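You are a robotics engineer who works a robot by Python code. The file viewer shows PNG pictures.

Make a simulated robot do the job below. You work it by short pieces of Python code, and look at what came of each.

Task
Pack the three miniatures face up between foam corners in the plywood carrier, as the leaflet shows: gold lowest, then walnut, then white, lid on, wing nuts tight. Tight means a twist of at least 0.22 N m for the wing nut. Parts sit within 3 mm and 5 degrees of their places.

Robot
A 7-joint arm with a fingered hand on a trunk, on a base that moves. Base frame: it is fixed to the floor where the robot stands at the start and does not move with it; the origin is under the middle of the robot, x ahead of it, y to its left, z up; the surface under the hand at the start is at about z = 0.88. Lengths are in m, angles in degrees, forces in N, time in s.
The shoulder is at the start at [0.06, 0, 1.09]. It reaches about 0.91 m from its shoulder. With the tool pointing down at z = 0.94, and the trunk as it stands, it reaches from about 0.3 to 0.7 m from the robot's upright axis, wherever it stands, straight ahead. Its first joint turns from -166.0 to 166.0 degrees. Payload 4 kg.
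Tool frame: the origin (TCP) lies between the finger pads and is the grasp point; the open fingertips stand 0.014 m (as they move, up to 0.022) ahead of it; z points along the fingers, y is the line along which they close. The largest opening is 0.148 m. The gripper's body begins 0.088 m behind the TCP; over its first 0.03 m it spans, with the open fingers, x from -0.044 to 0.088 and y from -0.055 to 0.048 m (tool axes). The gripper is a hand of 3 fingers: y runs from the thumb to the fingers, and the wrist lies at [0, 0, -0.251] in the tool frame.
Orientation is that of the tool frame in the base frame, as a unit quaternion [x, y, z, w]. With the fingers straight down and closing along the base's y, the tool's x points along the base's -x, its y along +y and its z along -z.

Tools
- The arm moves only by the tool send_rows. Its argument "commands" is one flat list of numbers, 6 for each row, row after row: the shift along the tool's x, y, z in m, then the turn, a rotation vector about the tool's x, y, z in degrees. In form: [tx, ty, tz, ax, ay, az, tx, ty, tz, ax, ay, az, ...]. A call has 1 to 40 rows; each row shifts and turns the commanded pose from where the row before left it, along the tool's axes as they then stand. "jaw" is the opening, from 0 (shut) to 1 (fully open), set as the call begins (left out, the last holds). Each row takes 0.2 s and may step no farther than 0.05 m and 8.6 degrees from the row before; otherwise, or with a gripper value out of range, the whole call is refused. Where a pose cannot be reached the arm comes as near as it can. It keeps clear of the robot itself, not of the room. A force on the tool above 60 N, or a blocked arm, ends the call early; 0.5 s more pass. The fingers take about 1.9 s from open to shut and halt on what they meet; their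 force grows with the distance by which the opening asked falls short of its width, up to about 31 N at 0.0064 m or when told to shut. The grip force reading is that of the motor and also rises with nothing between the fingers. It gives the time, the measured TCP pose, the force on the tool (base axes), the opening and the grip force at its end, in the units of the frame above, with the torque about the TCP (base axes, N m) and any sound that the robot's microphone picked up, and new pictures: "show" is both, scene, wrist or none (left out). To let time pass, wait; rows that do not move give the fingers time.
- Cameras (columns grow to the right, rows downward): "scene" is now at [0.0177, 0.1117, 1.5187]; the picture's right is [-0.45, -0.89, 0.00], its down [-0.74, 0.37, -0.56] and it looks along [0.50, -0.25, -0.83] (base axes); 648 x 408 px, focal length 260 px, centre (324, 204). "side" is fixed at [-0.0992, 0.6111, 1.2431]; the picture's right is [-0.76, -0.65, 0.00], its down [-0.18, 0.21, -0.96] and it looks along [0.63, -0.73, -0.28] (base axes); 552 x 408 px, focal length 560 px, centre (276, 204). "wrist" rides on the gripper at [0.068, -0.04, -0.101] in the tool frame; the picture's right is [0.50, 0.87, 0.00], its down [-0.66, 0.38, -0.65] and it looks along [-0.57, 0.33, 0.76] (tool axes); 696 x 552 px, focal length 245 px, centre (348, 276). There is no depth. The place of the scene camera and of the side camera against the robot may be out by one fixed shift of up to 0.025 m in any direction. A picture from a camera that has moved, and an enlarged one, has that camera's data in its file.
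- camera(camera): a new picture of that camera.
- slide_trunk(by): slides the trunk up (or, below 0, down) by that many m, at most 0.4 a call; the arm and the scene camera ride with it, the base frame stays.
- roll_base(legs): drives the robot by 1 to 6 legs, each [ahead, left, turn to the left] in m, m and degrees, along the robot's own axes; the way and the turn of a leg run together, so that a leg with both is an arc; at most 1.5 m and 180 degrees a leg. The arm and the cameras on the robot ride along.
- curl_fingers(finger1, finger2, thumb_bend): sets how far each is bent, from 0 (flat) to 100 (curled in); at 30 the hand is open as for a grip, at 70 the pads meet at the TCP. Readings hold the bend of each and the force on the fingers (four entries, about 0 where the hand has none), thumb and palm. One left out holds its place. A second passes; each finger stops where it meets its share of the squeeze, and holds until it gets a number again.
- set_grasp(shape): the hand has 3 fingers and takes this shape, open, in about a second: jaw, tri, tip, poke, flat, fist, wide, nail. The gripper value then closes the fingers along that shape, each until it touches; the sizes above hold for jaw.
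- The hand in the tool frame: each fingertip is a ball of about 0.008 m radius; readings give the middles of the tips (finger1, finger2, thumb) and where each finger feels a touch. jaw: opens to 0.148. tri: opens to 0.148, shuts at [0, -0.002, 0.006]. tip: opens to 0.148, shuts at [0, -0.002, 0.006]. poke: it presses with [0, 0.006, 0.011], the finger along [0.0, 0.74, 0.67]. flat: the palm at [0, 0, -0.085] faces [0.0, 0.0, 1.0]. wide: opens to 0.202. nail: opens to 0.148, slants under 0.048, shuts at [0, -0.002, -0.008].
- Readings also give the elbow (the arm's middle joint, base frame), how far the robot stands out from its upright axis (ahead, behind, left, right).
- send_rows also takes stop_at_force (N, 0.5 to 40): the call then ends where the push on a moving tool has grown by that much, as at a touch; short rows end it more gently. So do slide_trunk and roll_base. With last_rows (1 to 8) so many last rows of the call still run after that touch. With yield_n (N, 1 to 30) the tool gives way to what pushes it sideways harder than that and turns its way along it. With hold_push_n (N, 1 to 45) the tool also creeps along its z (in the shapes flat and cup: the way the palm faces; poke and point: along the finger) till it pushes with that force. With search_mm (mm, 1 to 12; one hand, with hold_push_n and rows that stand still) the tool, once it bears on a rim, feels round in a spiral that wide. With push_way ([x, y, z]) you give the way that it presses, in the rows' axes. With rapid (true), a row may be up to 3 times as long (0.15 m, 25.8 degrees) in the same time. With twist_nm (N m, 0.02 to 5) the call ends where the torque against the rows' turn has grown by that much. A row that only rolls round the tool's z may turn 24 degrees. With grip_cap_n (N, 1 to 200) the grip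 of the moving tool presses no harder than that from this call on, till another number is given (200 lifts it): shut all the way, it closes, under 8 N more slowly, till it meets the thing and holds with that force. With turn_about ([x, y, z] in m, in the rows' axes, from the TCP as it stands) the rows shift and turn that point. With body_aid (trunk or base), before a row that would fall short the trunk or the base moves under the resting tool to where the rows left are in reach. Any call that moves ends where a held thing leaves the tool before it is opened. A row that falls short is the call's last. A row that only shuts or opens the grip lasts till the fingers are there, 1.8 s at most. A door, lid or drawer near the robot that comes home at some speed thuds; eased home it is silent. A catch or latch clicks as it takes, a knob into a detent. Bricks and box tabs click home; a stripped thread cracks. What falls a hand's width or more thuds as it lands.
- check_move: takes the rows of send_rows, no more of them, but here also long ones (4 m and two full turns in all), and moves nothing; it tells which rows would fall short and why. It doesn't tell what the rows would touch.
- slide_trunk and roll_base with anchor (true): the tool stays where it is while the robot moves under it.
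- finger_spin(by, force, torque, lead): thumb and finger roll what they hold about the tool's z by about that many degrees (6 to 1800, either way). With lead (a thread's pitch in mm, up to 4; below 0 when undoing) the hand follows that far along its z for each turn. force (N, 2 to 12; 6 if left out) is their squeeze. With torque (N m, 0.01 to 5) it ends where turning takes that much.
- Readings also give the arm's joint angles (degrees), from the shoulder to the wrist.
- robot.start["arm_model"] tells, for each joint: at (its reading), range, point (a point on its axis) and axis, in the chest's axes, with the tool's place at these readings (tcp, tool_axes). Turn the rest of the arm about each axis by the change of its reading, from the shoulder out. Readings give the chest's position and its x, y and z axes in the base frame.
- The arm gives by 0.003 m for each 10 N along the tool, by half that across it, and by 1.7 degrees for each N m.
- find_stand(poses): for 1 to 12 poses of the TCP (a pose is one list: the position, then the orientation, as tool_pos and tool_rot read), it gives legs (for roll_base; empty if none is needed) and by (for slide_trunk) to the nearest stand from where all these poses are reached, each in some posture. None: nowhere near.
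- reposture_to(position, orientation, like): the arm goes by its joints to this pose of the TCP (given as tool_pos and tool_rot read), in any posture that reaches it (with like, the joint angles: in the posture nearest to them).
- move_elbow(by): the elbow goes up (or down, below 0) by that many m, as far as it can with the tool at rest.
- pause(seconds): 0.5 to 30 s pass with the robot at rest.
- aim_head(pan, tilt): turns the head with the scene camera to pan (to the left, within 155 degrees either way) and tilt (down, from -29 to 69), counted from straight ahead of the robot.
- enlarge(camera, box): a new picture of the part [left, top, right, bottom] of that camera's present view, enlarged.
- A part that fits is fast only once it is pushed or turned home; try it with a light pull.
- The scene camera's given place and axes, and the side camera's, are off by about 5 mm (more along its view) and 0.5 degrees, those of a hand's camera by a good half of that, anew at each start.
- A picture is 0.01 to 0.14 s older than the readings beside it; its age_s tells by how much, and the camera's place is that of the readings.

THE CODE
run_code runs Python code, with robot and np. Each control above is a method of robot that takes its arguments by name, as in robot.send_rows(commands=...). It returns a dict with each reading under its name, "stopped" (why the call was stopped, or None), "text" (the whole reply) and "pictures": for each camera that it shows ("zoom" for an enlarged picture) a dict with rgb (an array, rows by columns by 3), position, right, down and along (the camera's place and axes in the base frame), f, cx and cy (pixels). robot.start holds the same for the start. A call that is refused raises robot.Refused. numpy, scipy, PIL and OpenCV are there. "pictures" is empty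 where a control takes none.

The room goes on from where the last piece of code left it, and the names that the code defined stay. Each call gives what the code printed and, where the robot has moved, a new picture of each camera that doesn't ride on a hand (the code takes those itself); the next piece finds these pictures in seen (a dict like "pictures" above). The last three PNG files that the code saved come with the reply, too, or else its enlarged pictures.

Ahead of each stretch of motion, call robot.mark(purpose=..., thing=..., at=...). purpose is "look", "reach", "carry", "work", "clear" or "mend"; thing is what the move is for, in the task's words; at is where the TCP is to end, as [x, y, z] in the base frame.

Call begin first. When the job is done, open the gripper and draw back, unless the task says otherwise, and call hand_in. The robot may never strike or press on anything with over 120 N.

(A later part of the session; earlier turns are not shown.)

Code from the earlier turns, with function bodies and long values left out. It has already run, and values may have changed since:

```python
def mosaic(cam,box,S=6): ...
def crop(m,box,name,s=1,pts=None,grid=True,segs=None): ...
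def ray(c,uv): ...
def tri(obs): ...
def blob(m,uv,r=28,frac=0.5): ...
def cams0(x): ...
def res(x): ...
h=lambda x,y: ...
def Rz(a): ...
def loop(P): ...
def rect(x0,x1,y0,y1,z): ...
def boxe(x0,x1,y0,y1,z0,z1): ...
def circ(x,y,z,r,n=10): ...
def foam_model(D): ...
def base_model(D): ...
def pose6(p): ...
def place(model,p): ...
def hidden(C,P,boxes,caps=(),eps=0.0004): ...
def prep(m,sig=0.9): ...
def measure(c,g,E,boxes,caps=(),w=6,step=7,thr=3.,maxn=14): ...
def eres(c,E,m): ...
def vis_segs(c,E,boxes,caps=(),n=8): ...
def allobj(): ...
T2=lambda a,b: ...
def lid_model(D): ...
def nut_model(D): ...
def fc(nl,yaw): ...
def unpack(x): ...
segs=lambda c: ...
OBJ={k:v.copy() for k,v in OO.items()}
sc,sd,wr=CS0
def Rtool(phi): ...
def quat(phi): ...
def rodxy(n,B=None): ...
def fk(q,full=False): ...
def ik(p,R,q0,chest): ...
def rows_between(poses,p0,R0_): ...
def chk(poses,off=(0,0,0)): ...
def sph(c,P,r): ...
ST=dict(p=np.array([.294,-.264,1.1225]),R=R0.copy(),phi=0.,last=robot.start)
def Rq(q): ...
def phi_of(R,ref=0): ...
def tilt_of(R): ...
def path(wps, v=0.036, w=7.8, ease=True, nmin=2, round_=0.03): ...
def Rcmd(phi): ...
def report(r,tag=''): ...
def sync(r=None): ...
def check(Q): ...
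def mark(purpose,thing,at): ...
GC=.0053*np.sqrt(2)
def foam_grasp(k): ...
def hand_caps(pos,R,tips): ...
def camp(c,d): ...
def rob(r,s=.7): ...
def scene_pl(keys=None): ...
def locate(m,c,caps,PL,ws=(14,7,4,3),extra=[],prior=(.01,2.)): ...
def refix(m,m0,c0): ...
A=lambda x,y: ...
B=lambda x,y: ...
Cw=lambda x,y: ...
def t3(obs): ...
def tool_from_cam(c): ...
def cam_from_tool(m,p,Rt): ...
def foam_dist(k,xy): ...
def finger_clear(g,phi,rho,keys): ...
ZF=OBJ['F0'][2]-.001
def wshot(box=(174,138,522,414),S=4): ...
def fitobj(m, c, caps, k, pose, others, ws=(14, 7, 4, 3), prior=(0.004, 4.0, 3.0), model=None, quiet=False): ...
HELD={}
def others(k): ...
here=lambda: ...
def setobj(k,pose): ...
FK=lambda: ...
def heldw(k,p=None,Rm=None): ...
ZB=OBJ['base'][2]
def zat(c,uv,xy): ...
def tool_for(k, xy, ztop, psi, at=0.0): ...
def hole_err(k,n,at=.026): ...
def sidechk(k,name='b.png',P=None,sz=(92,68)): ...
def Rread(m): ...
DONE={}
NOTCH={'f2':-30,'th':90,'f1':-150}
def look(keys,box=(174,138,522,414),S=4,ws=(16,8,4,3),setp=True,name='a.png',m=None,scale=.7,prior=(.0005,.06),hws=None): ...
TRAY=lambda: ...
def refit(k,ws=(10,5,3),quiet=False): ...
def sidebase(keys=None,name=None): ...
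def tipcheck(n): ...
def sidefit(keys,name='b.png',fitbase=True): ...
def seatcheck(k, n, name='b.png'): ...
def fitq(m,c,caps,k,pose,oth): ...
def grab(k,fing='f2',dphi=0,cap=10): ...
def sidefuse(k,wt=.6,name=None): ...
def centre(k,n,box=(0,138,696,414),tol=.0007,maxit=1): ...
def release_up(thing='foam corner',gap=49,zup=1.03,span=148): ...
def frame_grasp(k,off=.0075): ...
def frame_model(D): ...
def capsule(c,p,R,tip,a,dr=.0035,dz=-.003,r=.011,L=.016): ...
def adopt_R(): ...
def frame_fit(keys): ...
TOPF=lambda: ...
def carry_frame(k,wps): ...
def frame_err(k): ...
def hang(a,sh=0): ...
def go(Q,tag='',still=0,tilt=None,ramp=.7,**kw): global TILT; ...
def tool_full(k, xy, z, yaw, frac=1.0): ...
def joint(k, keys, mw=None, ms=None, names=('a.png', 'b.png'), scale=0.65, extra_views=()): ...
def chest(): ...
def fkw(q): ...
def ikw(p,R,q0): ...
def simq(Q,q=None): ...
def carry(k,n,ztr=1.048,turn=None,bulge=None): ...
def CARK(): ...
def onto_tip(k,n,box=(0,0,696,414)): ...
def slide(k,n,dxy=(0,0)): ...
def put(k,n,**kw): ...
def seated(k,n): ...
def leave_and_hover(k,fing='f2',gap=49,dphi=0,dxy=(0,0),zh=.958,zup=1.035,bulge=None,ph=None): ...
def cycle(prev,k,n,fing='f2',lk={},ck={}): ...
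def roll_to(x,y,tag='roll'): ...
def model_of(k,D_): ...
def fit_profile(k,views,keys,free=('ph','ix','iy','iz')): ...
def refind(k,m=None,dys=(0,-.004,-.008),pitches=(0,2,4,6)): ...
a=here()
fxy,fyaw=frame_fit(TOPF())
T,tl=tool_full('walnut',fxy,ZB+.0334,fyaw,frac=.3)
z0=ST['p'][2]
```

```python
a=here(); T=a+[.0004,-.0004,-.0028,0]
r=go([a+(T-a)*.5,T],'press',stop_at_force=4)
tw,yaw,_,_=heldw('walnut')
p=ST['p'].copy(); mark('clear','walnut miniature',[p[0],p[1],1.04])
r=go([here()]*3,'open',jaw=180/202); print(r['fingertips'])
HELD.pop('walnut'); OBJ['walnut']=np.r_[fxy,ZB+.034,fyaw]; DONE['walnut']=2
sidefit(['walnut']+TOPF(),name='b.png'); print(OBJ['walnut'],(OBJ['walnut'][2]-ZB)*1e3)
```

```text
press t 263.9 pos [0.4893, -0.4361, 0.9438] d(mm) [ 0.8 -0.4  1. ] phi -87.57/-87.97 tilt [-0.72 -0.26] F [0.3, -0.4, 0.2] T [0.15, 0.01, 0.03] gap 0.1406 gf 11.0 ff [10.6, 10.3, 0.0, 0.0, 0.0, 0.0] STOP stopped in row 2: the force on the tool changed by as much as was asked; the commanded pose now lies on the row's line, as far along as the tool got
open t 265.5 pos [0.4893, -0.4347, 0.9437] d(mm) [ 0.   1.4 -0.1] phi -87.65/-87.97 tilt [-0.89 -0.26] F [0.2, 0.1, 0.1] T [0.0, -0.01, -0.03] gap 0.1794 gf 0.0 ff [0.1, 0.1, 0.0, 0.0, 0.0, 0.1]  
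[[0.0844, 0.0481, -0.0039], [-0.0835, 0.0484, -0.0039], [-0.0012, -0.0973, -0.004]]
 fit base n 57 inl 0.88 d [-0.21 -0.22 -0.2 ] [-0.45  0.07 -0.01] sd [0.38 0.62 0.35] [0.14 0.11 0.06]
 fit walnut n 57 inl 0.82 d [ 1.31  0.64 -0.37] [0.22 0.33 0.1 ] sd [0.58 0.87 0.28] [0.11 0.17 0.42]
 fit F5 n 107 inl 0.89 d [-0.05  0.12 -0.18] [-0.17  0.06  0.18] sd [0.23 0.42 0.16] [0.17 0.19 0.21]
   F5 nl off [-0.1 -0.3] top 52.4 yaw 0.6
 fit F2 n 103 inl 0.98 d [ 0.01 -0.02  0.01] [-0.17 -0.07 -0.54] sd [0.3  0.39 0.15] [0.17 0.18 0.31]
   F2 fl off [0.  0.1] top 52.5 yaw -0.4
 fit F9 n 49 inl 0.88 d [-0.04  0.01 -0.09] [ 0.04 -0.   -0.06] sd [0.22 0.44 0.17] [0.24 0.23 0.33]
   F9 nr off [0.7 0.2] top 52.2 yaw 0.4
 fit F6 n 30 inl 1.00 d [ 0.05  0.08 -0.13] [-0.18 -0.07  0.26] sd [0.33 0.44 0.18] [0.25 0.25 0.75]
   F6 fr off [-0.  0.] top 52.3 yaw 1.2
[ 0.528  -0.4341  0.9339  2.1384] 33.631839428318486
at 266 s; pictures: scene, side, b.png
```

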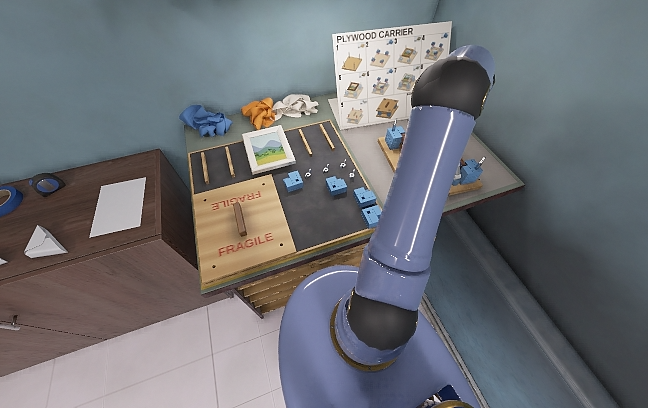

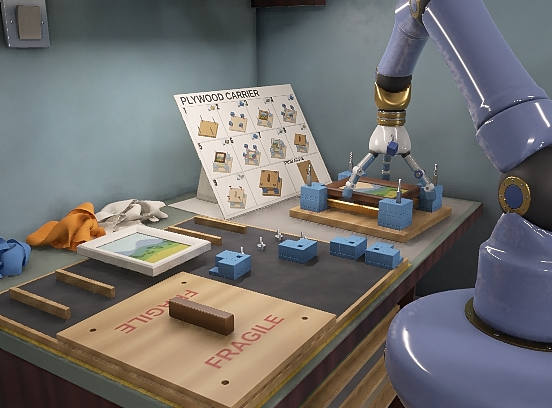

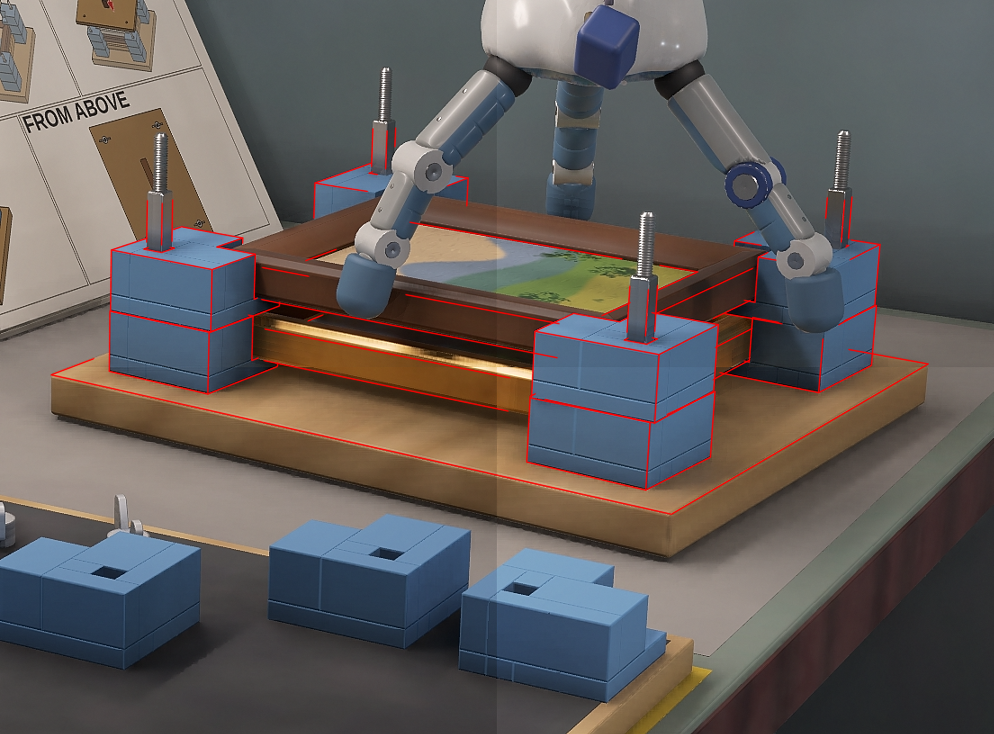

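```python
look(CARK()+TRAY(),box=(0,0,696,414),name=None,ws=(8,4,3)); refit('walnut',ws=(8,4,3)); print(OBJ['walnut'])
print([j['range'] for j in robot.start['arm_model']['joints']] if 'joints' in robot.start['arm_model'] else robot.start['arm_model'])
p=ST['p'].copy()
r=go(path([[p[0],p[1],1.035,ST['phi']]],v=.035),'rise',tilt=(0,0))
k='F10'; g=foam_grasp(k); ph=OBJ[k][3]+NOTCH['f2']
mark('reach','foam corner',[*g,ZF])
r=robot.set_grasp(shape='jaw'); report(r,'jaw')
p=ST['p'].copy(); ph0=ST['phi']
Q=path([[(p[0]+g[0])/2,-.26,1.035,(ph0+ph)/2],[*g,.985,ph],[*g,.958,ph]],round_=.05)
c=check(Q); print(len(Q),c,simq(Q))
if 'every row' in c:
    r=go(Q,'hover',jaw=49/148,grip_cap_n=10)
    r=grab(k,'f2')
    if r is not None: look(TRAY()+['lid'],name='a.png'); print(heldw(k)[:3])
```

```text
locate n 386 inl 0.68 med 0.41 d [-0.36  0.31  0.3 ] [-0.05 -0.03  0.05] sd [0.03 0.03 0.06] [0.02  0.012 0.012]
 tool [ 0.4888 -0.4356  0.9435] vs cmd [-0.54  0.51 -0.29] vs read [-0.4  0.4  0.2] phi -87.59/-87.97 tilt [-0.84 -0.28]
 fit walnut n 76 inl 0.87 d [ 0.48  0.11 -0.15] [ 0.17 -0.03  0.28] sd [0.04 0.03 0.07] [0.07 0.06 0.03]
[ 0.5284 -0.4339  0.9339  2.4192]
{'at': [-53.73, -32.21, -75.71, 106.69, -31.34, 83.28, -105.44], 'range': [[-164.0, 164.0], [-84.0, 118.0], [-147.0, 147.0], [2.0, 147.0], [-164.0, 164.0], [-115.0, 115.0], [-172.0, 172.0]], 'point': [[0.06, 0.0, -0.1617], [0.06, 0.0, 0.0002], [0.0282, -0.0434, 0.0856], [-0.0131, -0.1594, 0.2898], [0.0845, -0.206, 0.3087], [0.295, -0.2642, 0.283], [0.295, -0.2642, 0.213]], 'axis': [[0.0, 0.0, -1.0], [-0.8062, 0.5916, 0.0], [-0.3153, -0.4297, 0.8461], [0.286, 0.8071, 0.5165], [0.9573, -0.2644, -0.117], [0.2662, 0.9639, -0.0001], [0.0, -0.0001, -1.0]], 'slides': [False, False, False, False, False, False, False], 'tcp': [0.295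, -0.2642, 0.0323], 'tool_axes': [[-1.0, 0.0001, 0.0], [0.0001, 1.0, -0.0001], [0.0, -0.0001, -1.0]]}
rise t 267.1 pos [0.4864, -0.4353, 1.0344] d(mm) [-2.4  0.3 -0.6] phi -87.73/-87.97 tilt [0.08 0.24] F [-0.6, -0.3, -0.3] T [0.0, 0.01, 0.01] gap 0.1794 gf 0.1 ff [0.0, 0.0, 0.0, 0.0, 0.0, 0.0]  
jaw t 268.0 pos [0.4864, -0.4352, 1.0342] d(mm) [-2.4  0.4 -0.8] phi -87.57/-87.97 tilt [0.16 0.17] F [0.2, -0.3, -0.4] T [-0.01, 0.01, -0.01] gap 0.1471 gf 0.1 ff [0.0, 0.0, 0.0, 0.0, 0.0, 0.0]  
12 every row is in reach (array([ 11.,  17.,  -8., 116.,   3.,  48., -29.]), 0.0)
hover t 270.9 pos [0.4721, -0.1079, 0.9567] d(mm) [-2.5  0.7 -1.3] phi -66.84/-67.24 tilt [0.06 0.1 ] F [0.4, 0.3, 0.1] T [0.0, 0.04, -0.02] gap 0.0478 gf 0.0 ff [0.0, 0.0, 0.0, 0.0, 0.0, 0.0]  
 locate n 131 inl 0.83 med 0.44 d [-0.61 -0.56  0.19] [ 0.01  0.1  -0.01] sd [0.15 0.15 0.09] [0.037 0.046 0.026]
 tool [ 0.4716 -0.1085  0.9565] vs cmd [-3.03  0.09 -1.46] vs read [-0.7 -0.7  0.2] phi -66.98/-67.24 tilt [0.01 0.11]
 fit F10 n 135 inl 0.87 d [-0.06  0.07 -0.02] [-0.12 -0.08  0.18] sd [0.07 0.07 0.17] [0.08 0.07 0.08]
 clear [(64.2, 'F11'), (64.7, 'F7'), (36.3, 'F7')]
down t 272.5 pos [0.4762, -0.1081, 0.9191] d(mm) [1.6 0.4 1.2] phi -66.84/-67.06 tilt [0. 0.] F [0.4, 0.2, 0.8] T [-0.02, 0.01, 0.01] gap 0.0482 gf 0.1 ff [0.0, 0.0, 0.0, 0.0, 0.1, 0.0]  
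close t 273.7 pos [0.4762, -0.1081, 0.9191] d(mm) [1.6 0.4 1.2] phi -66.84/-67.06 tilt [0. 0.] F [0.0, 0.1, -0.3] T [0.01, -0.01, -0.02] gap 0.0373 gf 9.9 ff [8.3, 8.3, 0.0, 0.0, 8.3, 0.1]  
 fit F10 n 86 inl 0.94 d [ 0.68 -0.42  0.09] [ 0.58  0.25 -1.31] sd [0.09 0.08 0.16] [0.15 0.15 0.14]
 locate n 12 inl 1.00 med 0.07 d [-0.09  0.62 -0.51] [-0.02 -0.02 -0.02] sd [0.5  0.34 0.4 ] [0.058 0.059 0.058]
 tool [ 0.4755 -0.1078  0.9188] vs cmd [0.85 0.8  0.94] vs read [-0.1  0.7 -0.5] phi -66.89/-67.06 tilt [ 0.25 -0.04]
(array([ 0.4701, -0.1037,  0.9199]), np.float64(-38.203055253150374), array([0.8342, 0.1979]))
at 274 s; pictures: scene, side, a.png
```

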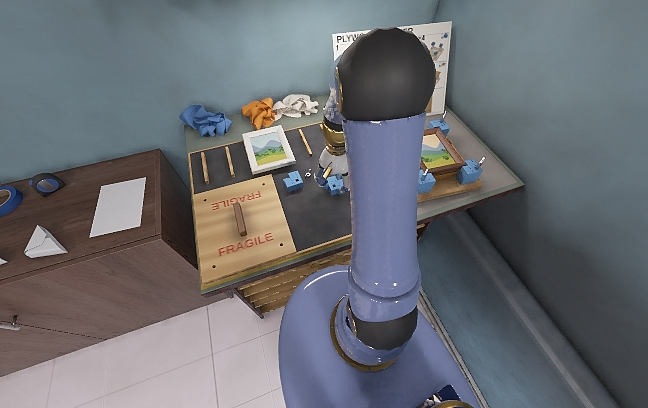

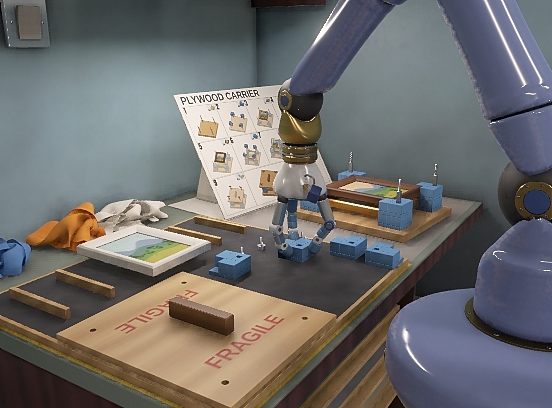

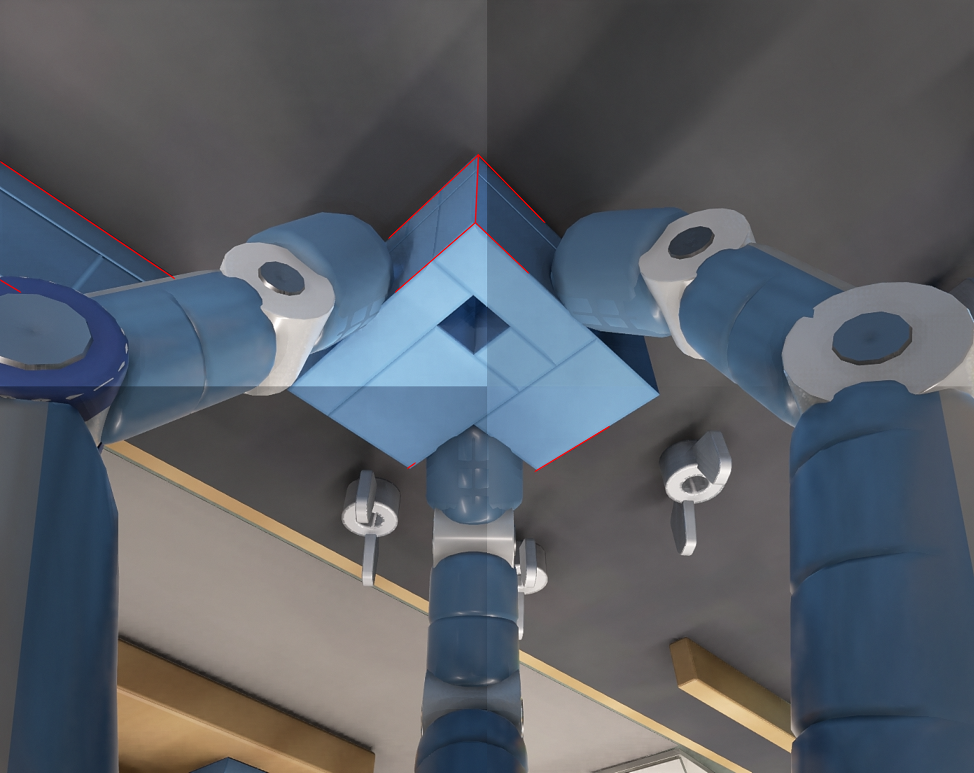

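```python
ok=put('F10','nl'); print('placed',ok)
if ok: seatcheck('F10','nl')
else: sidechk('F10')
```

```text
12 every row is in reach (array([ 37.,  18., -20., 101.,   7.,  63., -63.]), 0.0)
carry t 276.6 pos [0.4226, -0.3574, 1.0321] d(mm) [ 2.4 -1.7 -0.3] phi -70.62/-71.17 tilt [0.16 0.03] F [-0.2, -0.4, 0.1] T [0.0, 0.03, -0.04] gap 0.0371 gf 9.6 ff [7.6, 9.3, 0.0, 0.0, 7.7, 0.0]  
[37.1, 18.1, -20.0, 99.9, 6.9, 63.3, -63.6]
 fit F10 n 86 inl 0.97 d [ 0.08 -0.16 -0.  ] [-0.02  0.29  1.23] sd [0.08 0.07 0.13] [0.13 0.15 0.13]
 locate n 341 inl 0.87 med 0.31 d [ 0.59  0.55 -0.23] [-0.05 -0.02 -0.07] sd [0.12 0.1  0.07] [0.024 0.027 0.017]
 tool [ 0.4231 -0.3569  1.0315] vs cmd [ 2.94 -1.17 -0.86] vs read [ 0.6  0.7 -0.3] phi -70.81/-71.17 tilt [0.17 0.05]
 fit F10 n 67 inl 0.82 d [-0.26 -0.11  0.11] [ 0.49 -0.73  0.15] sd [0.46 0.83 0.23] [0.25 0.38 0.36]
 hole err mm [ 2.77 -1.39] yaw err 1.88 tilt [0.74 0.55] top over base 132.4
onto tip t 278.2 pos [0.4183, -0.3558, 1.0046] d(mm) [-1.9 -0.2  0.9] phi -72.27/-72.60 tilt [0.07 0.09] F [0.1, -0.1, 0.5] T [-0.02, 0.03, 0.02] gap 0.0371 gf 10.1 ff [7.9, 11.3, 0.0, 0.0, 8.4, 0.0]  
 fit F10 n 85 inl 0.95 d [-0.09  0.01  0.04] [-0.32 -0.46 -0.29] sd [0.08 0.07 0.14] [0.14 0.15 0.13]
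 locate n 353 inl 0.83 med 0.34 d [0.19 0.34 0.19] [ 0.01  0.03 -0.03] sd [0.08 0.1  0.06] [0.018 0.026 0.015]
 tool [ 0.4185 -0.3553  1.0045] vs cmd [-1.62  0.35  0.89] vs read [0.2 0.3 0.2] phi -72.33/-72.60 tilt [0.15 0.07]
 fit F10 n 69 inl 0.91 d [-0.05 -0.15  0.13] [0.   0.16 0.23] sd [0.45 0.81 0.24] [0.24 0.31 0.33]
 hole err mm [-1.56  0.13] yaw err 0.07 tilt [0.41 0.1 ] top over base 105.5
centre t 278.9 pos [0.4206, -0.356, 1.003] d(mm) [ 0.5 -0.6 -0.1] phi -71.61/-72.21 tilt [0.16 0.03] F [0.6, -0.1, -0.3] T [0.01, 0.02, 0.02] gap 0.0371 gf 10.0 ff [7.9, 11.3, 0.0, 0.0, 8.4, 0.0]  
 fit F10 n 85 inl 0.96 d [-0.01 -0.01  0.01] [ 0.01 -0.01 -0.02] sd [0.08 0.07 0.13] [0.13 0.15 0.13]
 locate n 237 inl 0.83 med 0.40 d [0.3  0.62 0.23] [-0.05 -0.04 -0.02] sd [0.09 0.13 0.17] [0.035 0.032 0.024]
 tool [ 0.42   -0.3555  1.0031] vs cmd [-0.08 -0.03  0.02] vs read [0.3 0.7 0.2] phi -71.78/-72.21 tilt [0.13 0.09]
 fit F10 n 67 inl 0.91 d [-0.1  -0.08 -0.05] [0.05 0.15 0.17] sd [0.45 0.82 0.24] [0.25 0.31 0.34]
 hole err mm [-0.19 -0.09] yaw err 0.60 tilt [0.41 0.1 ] top over base 104.0
slide t 281.1 pos [0.4208, -0.3551, 0.9776] d(mm) [ 0.7  0.3 -0. ] phi -71.77/-72.37 tilt [0.16 0.03] F [0.2, -0.3, -0.9] T [-0.01, 0.01, 0.02] gap 0.0371 gf 6.8 ff [6.1, 9.9, 0.1, 0.0, 7.0, 0.0]  
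 short of seat by -0.0 mm
placed True
 fit F10 n 74 inl 0.92 d [-0.21  0.22  0.23] [-0.23  0.3  -0.3 ] sd [0.09 0.09 0.17] [0.18 0.16 0.14]
 locate n 212 inl 0.69 med 0.62 d [ 0.06  0.77 -0.05] [-0.05 -0.01  0.06] sd [0.1  0.12 0.19] [0.038 0.037 0.024]
 tool [ 0.4202 -0.3547  0.9778] vs cmd [0.07 0.73 0.22] vs read [ 0.   0.8 -0.1] phi -71.80/-72.37 tilt [ 0.08 -0.  ]
 hole err mm [-0.24  0.82] yaw err 0.28 tilt [0.13 0.31] top over base 78.9
 fit F10 n 63 inl 0.95 d [-0.25  0.29 -0.09] [ 0.02 -0.15 -0.13] sd [0.46 0.82 0.27] [0.26 0.31 0.41]
 side: yaw err 0.15 top 78.8
at 281 s; pictures: scene, side, a.png, b.png
```

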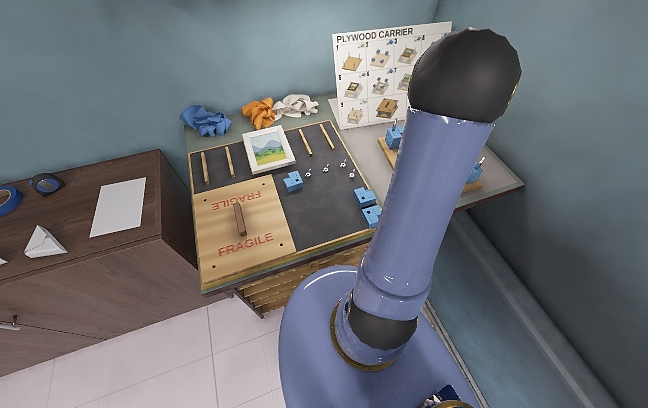

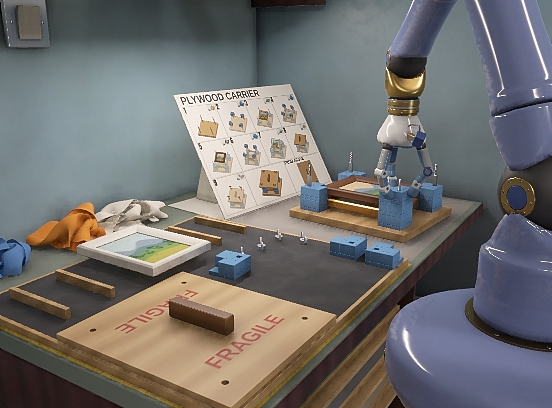

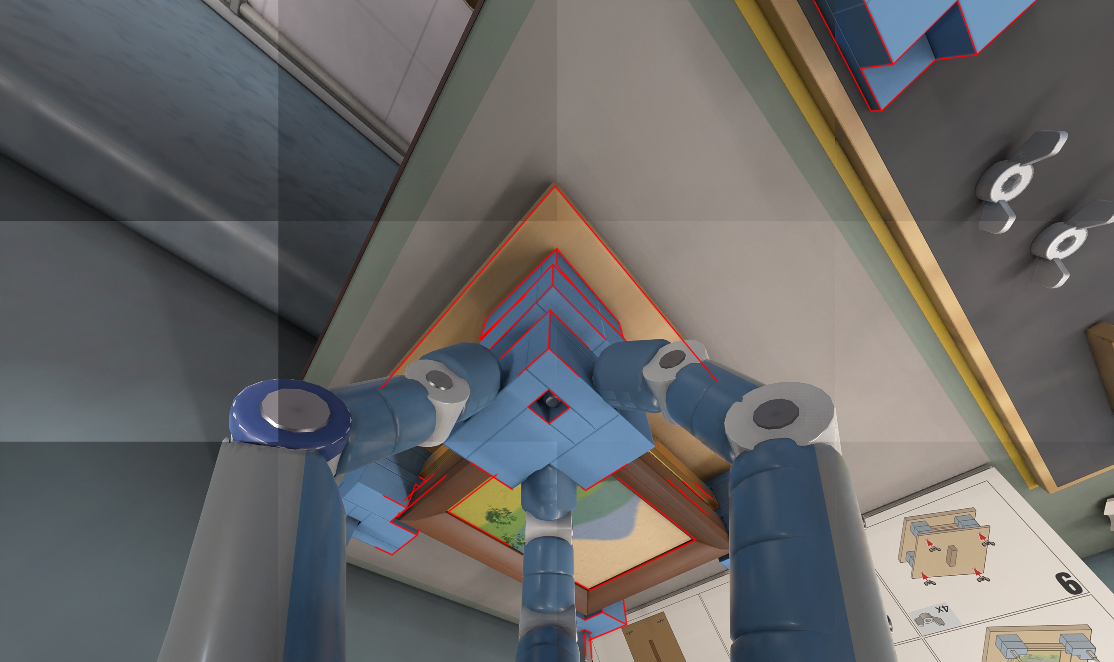

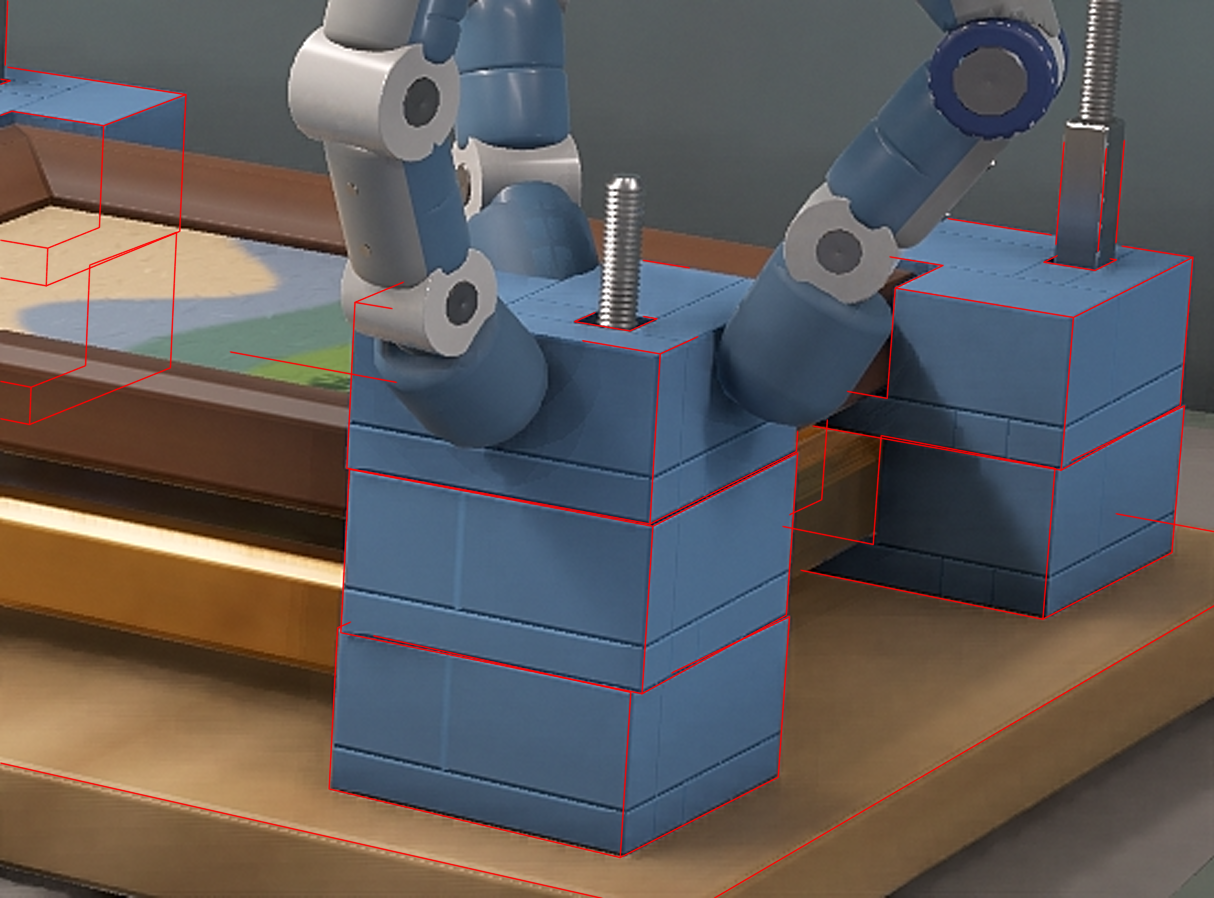

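```python
print(GC)
look(CARK()+TRAY(),box=(0,0,696,414),name=None,ws=(8,4,3),setp=False,hws=(4,3))
cw=ST['c']
mz=mosaic('wrist',[580,46,696,230],S=6); cz=refix(mz,None,cw)
PL=scene_pl(['N0','N1','N2','N3']); 
crop(mz,[0,0,9999,9999],'a.png',1,segs=sum([vis_segs(cz,o[0],[],[]) for o in PL.values()],[]),grid=True)
ms=mosaic('side',[225,205,317,273]); cs=refix(ms,None,sd)
crop(ms,[0,0,9999,9999],'b.png',2.2,segs=sum([vis_segs(cs,o[0],[],[]) for o in PL.values()],[]),grid=True)
```

```text
0.0074953318805774044
 fit F10 n 74 inl 0.92 d [ 0. -0.  0.] [ 0.01  0.   -0.01] sd [0.09 0.09 0.17] [0.18 0.16 0.14]
 locate n 322 inl 0.76 med 0.45 d [0.23 0.59 0.05] [-0.1  -0.    0.02] sd [0.08 0.09 0.06] [0.02  0.025 0.014]
 tool [ 0.4203 -0.3548  0.9779] vs cmd [0.18 0.59 0.27] vs read [ 0.1  0.7 -0.1] phi -71.84/-72.37 tilt [0.12 0.02]
at 281 s; pictures: a.png, b.png
```

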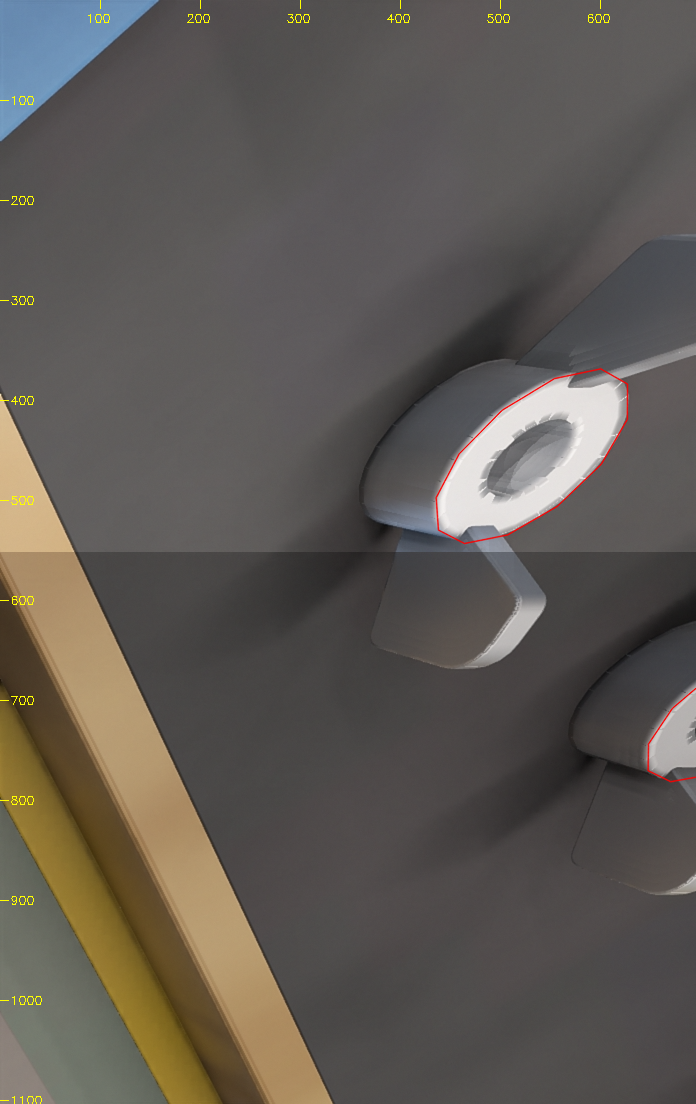

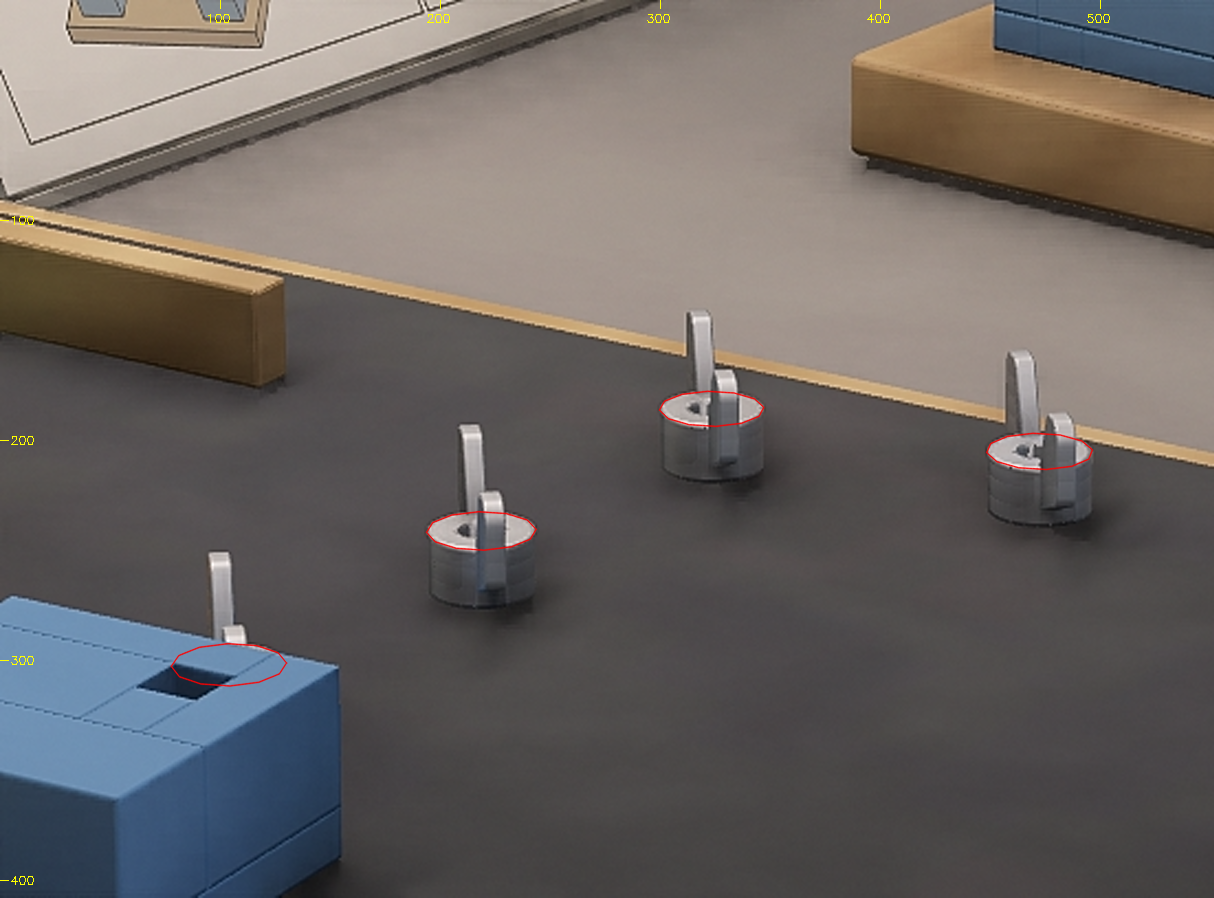

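```python
for j in ('N0','N1','N2','N3'): OBJ[j][3]=-41.5
seated('F10','nl')
k='F11'; n_=Rz(OBJ[k][3]+45)[:2,0]
r=leave_and_hover(k,'f2',dxy=n_*.0028,zh=.95,zup=1.035)
if r is not None:
    sidefit(['F10'],name='c.png')
    look([j for j in TRAY() if j!=k]+['lid','white','N1','N2','N3'],box=(0,0,696,552),name=None); refit(k,ws=(16,8,4,3)); print(fitq(ST['m'],ST['c'],ST['caps'],k,pose6(OBJ[k]),others(k)))
    refit('N0',ws=(8,4,3)); print(OBJ[k],OBJ['N0'])
    PL=scene_pl(TRAY()+['lid','white','N0','N1','N2','N3']); BX=sum([o[1] for o in PL.values()],[])
    crop(ST['m'],[0,0,9999,9999],'a.png',.45,segs=sum([vis_segs(ST['c'],o[0],BX,ST['caps']) for o in PL.values()],[]),grid=False)
```

```text
release t 283.7 pos [0.4196, -0.3559, 1.0225] d(mm) [-0.5 -0.5 -0.5] phi -71.77/-72.37 tilt [0. 0.] F [-0.1, 0.4, 0.1] T [0.0, 0.02, -0.01] gap 0.0491 gf 0.0 ff [0.1, 0.0, 0.0, 0.0, 0.0, 0.1]  
16 every row is in reach (array([  10.,   25.,    9.,  104.,   -5.,   51., -100.]), 0.0)
hover t 287.3 pos [0.5166, 0.0086, 0.9495] d(mm) [-1.9 -1.1 -0.5] phi 26.24/25.87 tilt [-0.03  0.11] F [-0.3, -0.6, -0.6] T [0.0, -0.02, -0.03] gap 0.0491 gf 0.1 ff [0.0, 0.0, 0.0, 0.0, 0.0, 0.1]  
 fit base n 55 inl 0.87 d [ 0.01 -0.44 -0.37] [-0.41  0.08 -0.05] sd [0.39 0.61 0.36] [0.14 0.1  0.09]
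 fit F10 n 111 inl 0.98 d [ 0.07  0.11 -0.02] [-0.16  0.01  0.8 ] sd [0.23 0.42 0.14] [0.16 0.17 0.2 ]
   F10 nl off [0.1 0.1] top 78.4 yaw 0.8
 locate n 135 inl 0.83 med 0.38 d [-0.26  1.14  0.33] [ 0.02 -0.   -0.12] sd [0.08 0.09 0.08] [0.023 0.024 0.014]
 tool [0.5164 0.0101 0.9498] vs cmd [-2.09  0.4  -0.19] vs read [-0.3  1.2  0.4] phi 25.99/25.87 tilt [0.06 0.3 ]
 fit F11 n 144 inl 0.85 d [ 0.11  0.15 -0.03] [ 0.06 -0.07 -0.01] sd [0.06 0.07 0.15] [0.08 0.08 0.09]
(145, 0.8206896551724138)
 fit N0 n 27 inl 1.00 d [-0.35  0.06  0.93] [ 0.   -0.    0.53] sd [0.41 0.09 0.8 ] [0.1  0.1  2.11]
[ 0.515   0.0009  0.9189 55.8564] [  0.5447  -0.0379   0.9018 -40.9729]
at 287 s; pictures: scene, side, c.png, a.png
```

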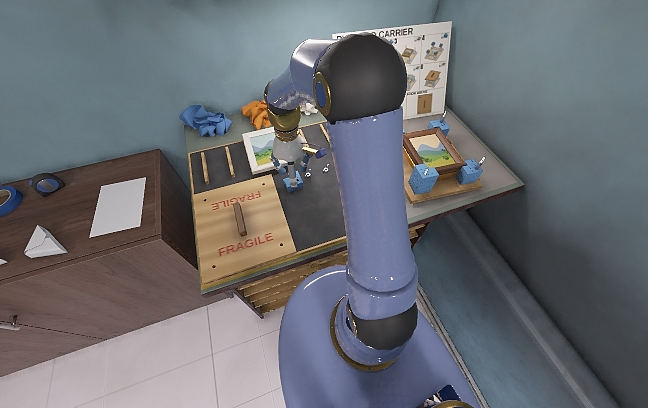

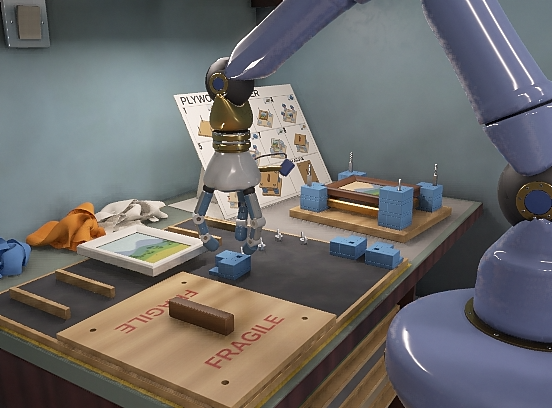

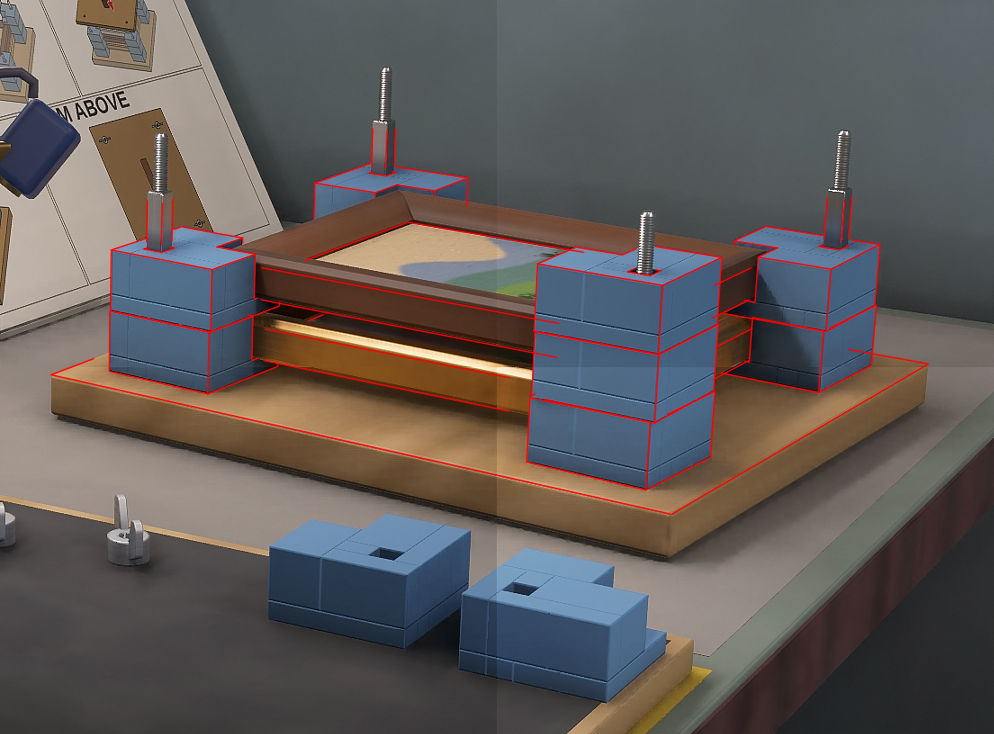

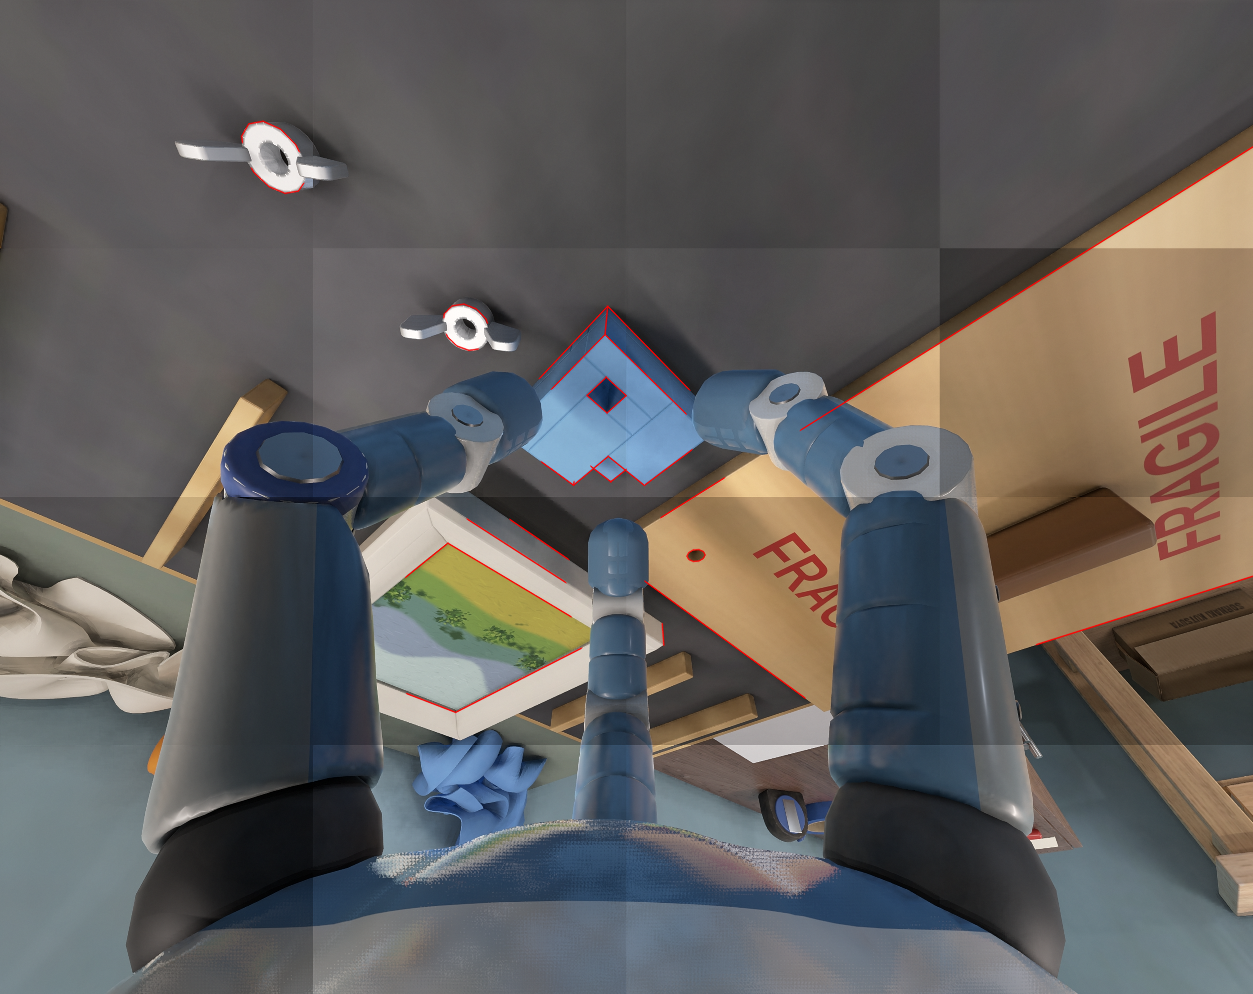

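```python
def push_in(k,h0,d0,P,zstart=None):
    g=foam_grasp(k); ps=OBJ[k][3]; n_=Rz(ps+45)[:2,0]; ph=ps+NOTCH['f2']; ph+=360*np.round((ST['phi']-ph)/360)
    b=.0343*np.cos(np.radians(15))-.0193; t0=b-d0; t1=b-.0105+P; z0=OBJ[k][2]+h0+.0042; zc=ST['p'][2]
    Q=[np.r_[g+t0*n_,z,ph] for z in ((zc-.005,zc-.013,z0+.003,z0) if zc>z0+.016 else (zc-.001,z0))]
    Q+=[np.r_[g+(t0+(t1-t0)*a)*n_,z0+(ZF-z0)*c,ph] for a,c in ((.15,.08),(.4,.3),(.65,.58),(.88,.85),(1,1))]
    r=go(Q,'push in',stop_at_force=4); OBJ[k][:2]+=P*n_
    return r
def recheck(k,keys,name='a.png'):
    look(keys,box=(0,0,696,414),name=None); o0=OBJ[k].copy(); best=None
    for dy in (0,-4,4):
        OBJ[k]=o0+[0,0,0,dy]; refit(k,ws=(24,12,6,3),quiet=True); n,q=fitq(ST['m'],ST['c'],ST['caps'],k,pose6(OBJ[k]),others(k))
        if best is None or n*q>best[0]: best=(n*q,n,q,OBJ[k].copy())
    OBJ[k]=best[3]; print(k,best[1:], 'hand off grasp centre',np.round((ST['pm'][:2]-foam_grasp(k))*1e3,1),'yaw',round(ST['phi']-OBJ[k][3]-NOTCH['f2'],1))
    PL=scene_pl(keys+[k]); BX=sum([o[1] for o in PL.values()],[])
    crop(ST['m'],[0,0,9999,9999],name,.45,segs=sum([vis_segs(ST['c'],o[0],BX,ST['caps']) for o in PL.values()],[]),grid=False)
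r=push_in('F11',.0044,.011,.014)
recheck('F11',['lid','white','N0','N1'])
```

```text
push in t 289.7 pos [0.516, 0.0236, 0.9181] d(mm) [ 0.1 -0.5  0.2] phi 26.13/25.86 tilt [0. 0.] F [0.1, -0.1, 0.3] T [0.0, 0.02, -0.04] gap 0.0491 gf 0.0 ff [0.1, 0.0, 0.0, 0.0, 0.0, 0.0]  
 locate n 155 inl 0.65 med 0.59 d [-0.59  0.91  0.5 ] [-0.04  0.    0.02] sd [0.07 0.09 0.06] [0.023 0.026 0.017]
 tool [0.5158 0.0243 0.9194] vs cmd [-0.07  0.16  1.52] vs read [-0.6  0.9  0.5] phi 25.97/25.86 tilt [-0.1 -0. ]
F11 (131, 0.3053435114503817, array([ 0.5129,  0.0133,  0.9189, 59.1866])) hand off grasp centre [-0.9  4.5] yaw -3.3
at 290 s; pictures: scene, side, a.png
```

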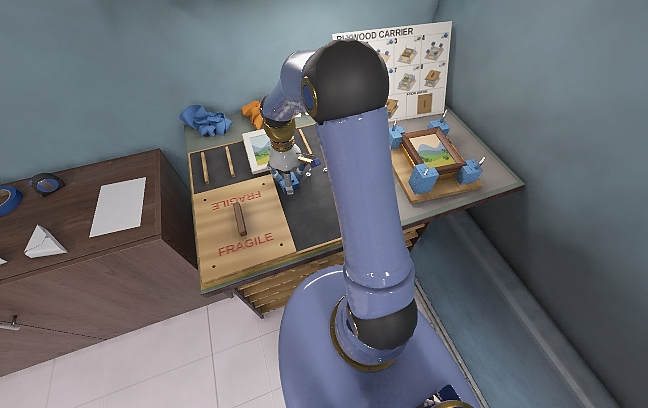

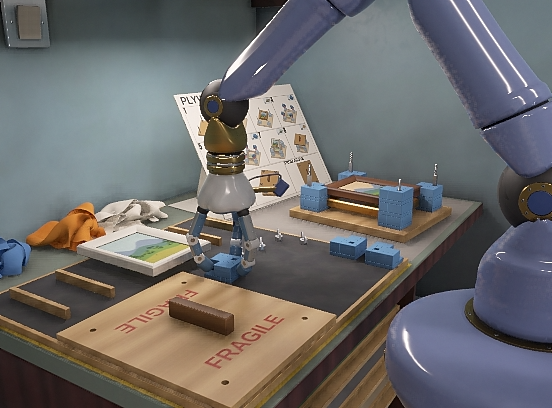

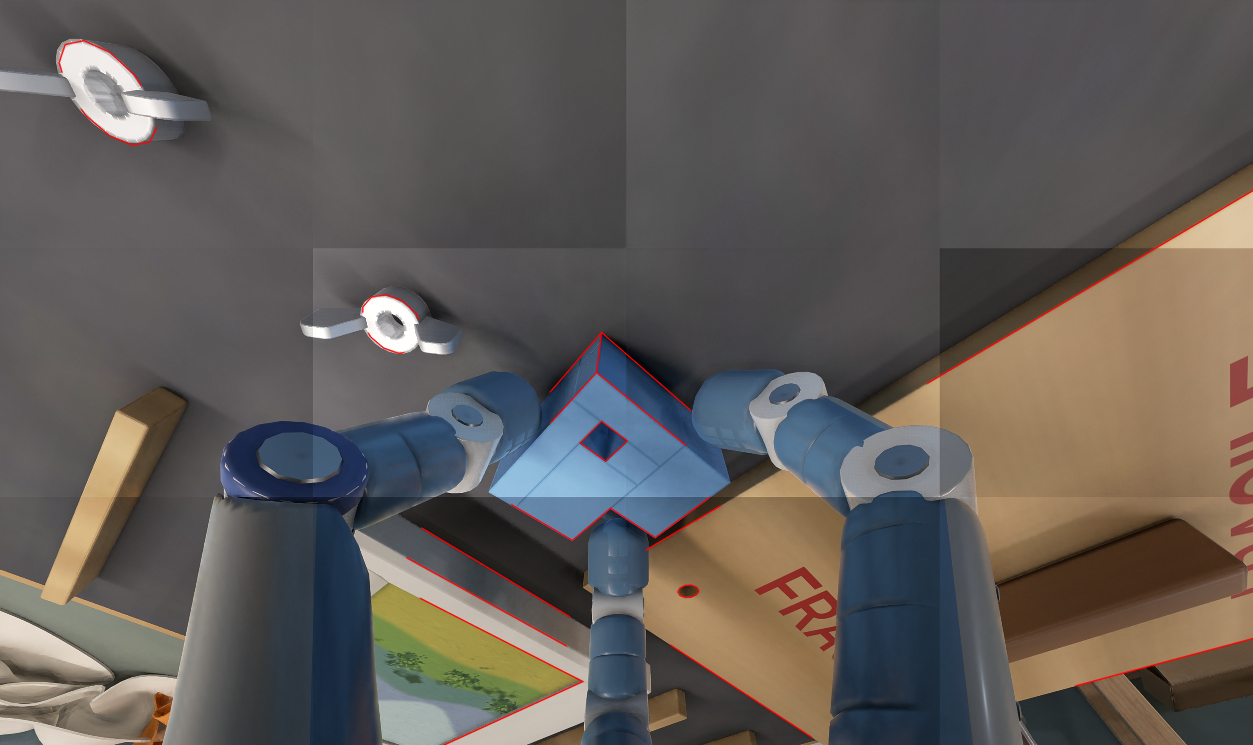

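```python
def close_on(k,frac=.8,cap=10):
    g=foam_grasp(k); a=here(); ph=OBJ[k][3]+NOTCH['f2']; ph+=360*np.round((ST['phi']-ph)/360)
    T=np.r_[a[:2]+(g-a[:2])*frac,a[2]+(ZF-a[2])*.6,a[3]+(ph-a[3])*.5]
    r=go([T],'centre')
    r=go([here()],'close',jaw=0,grip_cap_n=cap)
    if not .032<r['finger_gap']<.042: print('BAD GRIP'); return None
    R_,t_=pose6(OBJ[k]); Rt=Rcmd(ph); HELD[k]=(Rt.T@R_,Rt.T@(t_-np.r_[g,ZF]))
    return r
r=close_on('F11')
if r is not None:
    look(TRAY()+['lid','white','N0'],name='a.png'); print(heldw('F11')[:3],HELD['F11'][1])
```

```text
centre t 290.3 pos [0.5162, 0.0199, 0.9199] d(mm) [-0.3 -0.8  1.4] phi 27.54/27.52 tilt [0. 0.] F [-0.1, 0.1, 0.7] T [0.01, 0.03, 0.0] gap 0.0491 gf 0.1 ff [0.0, 0.1, 0.0, 0.1, 0.0, 0.1]  
close t 291.5 pos [0.516, 0.0202, 0.9197] d(mm) [-0.5 -0.5  1.2] phi 27.54/27.52 tilt [0. 0.] F [0.6, -0.4, 0.2] T [-0.02, 0.01, 0.0] gap 0.0362 gf 9.8 ff [7.8, 7.6, 0.0, 0.0, 7.4, 0.0]  
 fit F11 n 85 inl 0.87 d [1.41 0.21 0.01] [0.74 0.05 1.48] sd [0.07 0.09 0.16] [0.17 0.14 0.19]
 locate n 95 inl 0.68 med 0.40 d [-0.31  0.32 -0.09] [ 0.04  0.03 -0.06] sd [0.13 0.15 0.17] [0.039 0.052 0.028]
 tool [0.5162 0.0205 0.9189] vs cmd [-0.36 -0.18  0.43] vs read [-0.2  0.3 -0. ] phi 27.46/27.52 tilt [-0.05  0.02]
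(array([0.5136, 0.0144, 0.9199]), np.float64(58.9386064349303), array([0.6819, 0.0771])) [ 0.0051 -0.0042 -0.001 ]
at 292 s; pictures: scene, side, a.png
```

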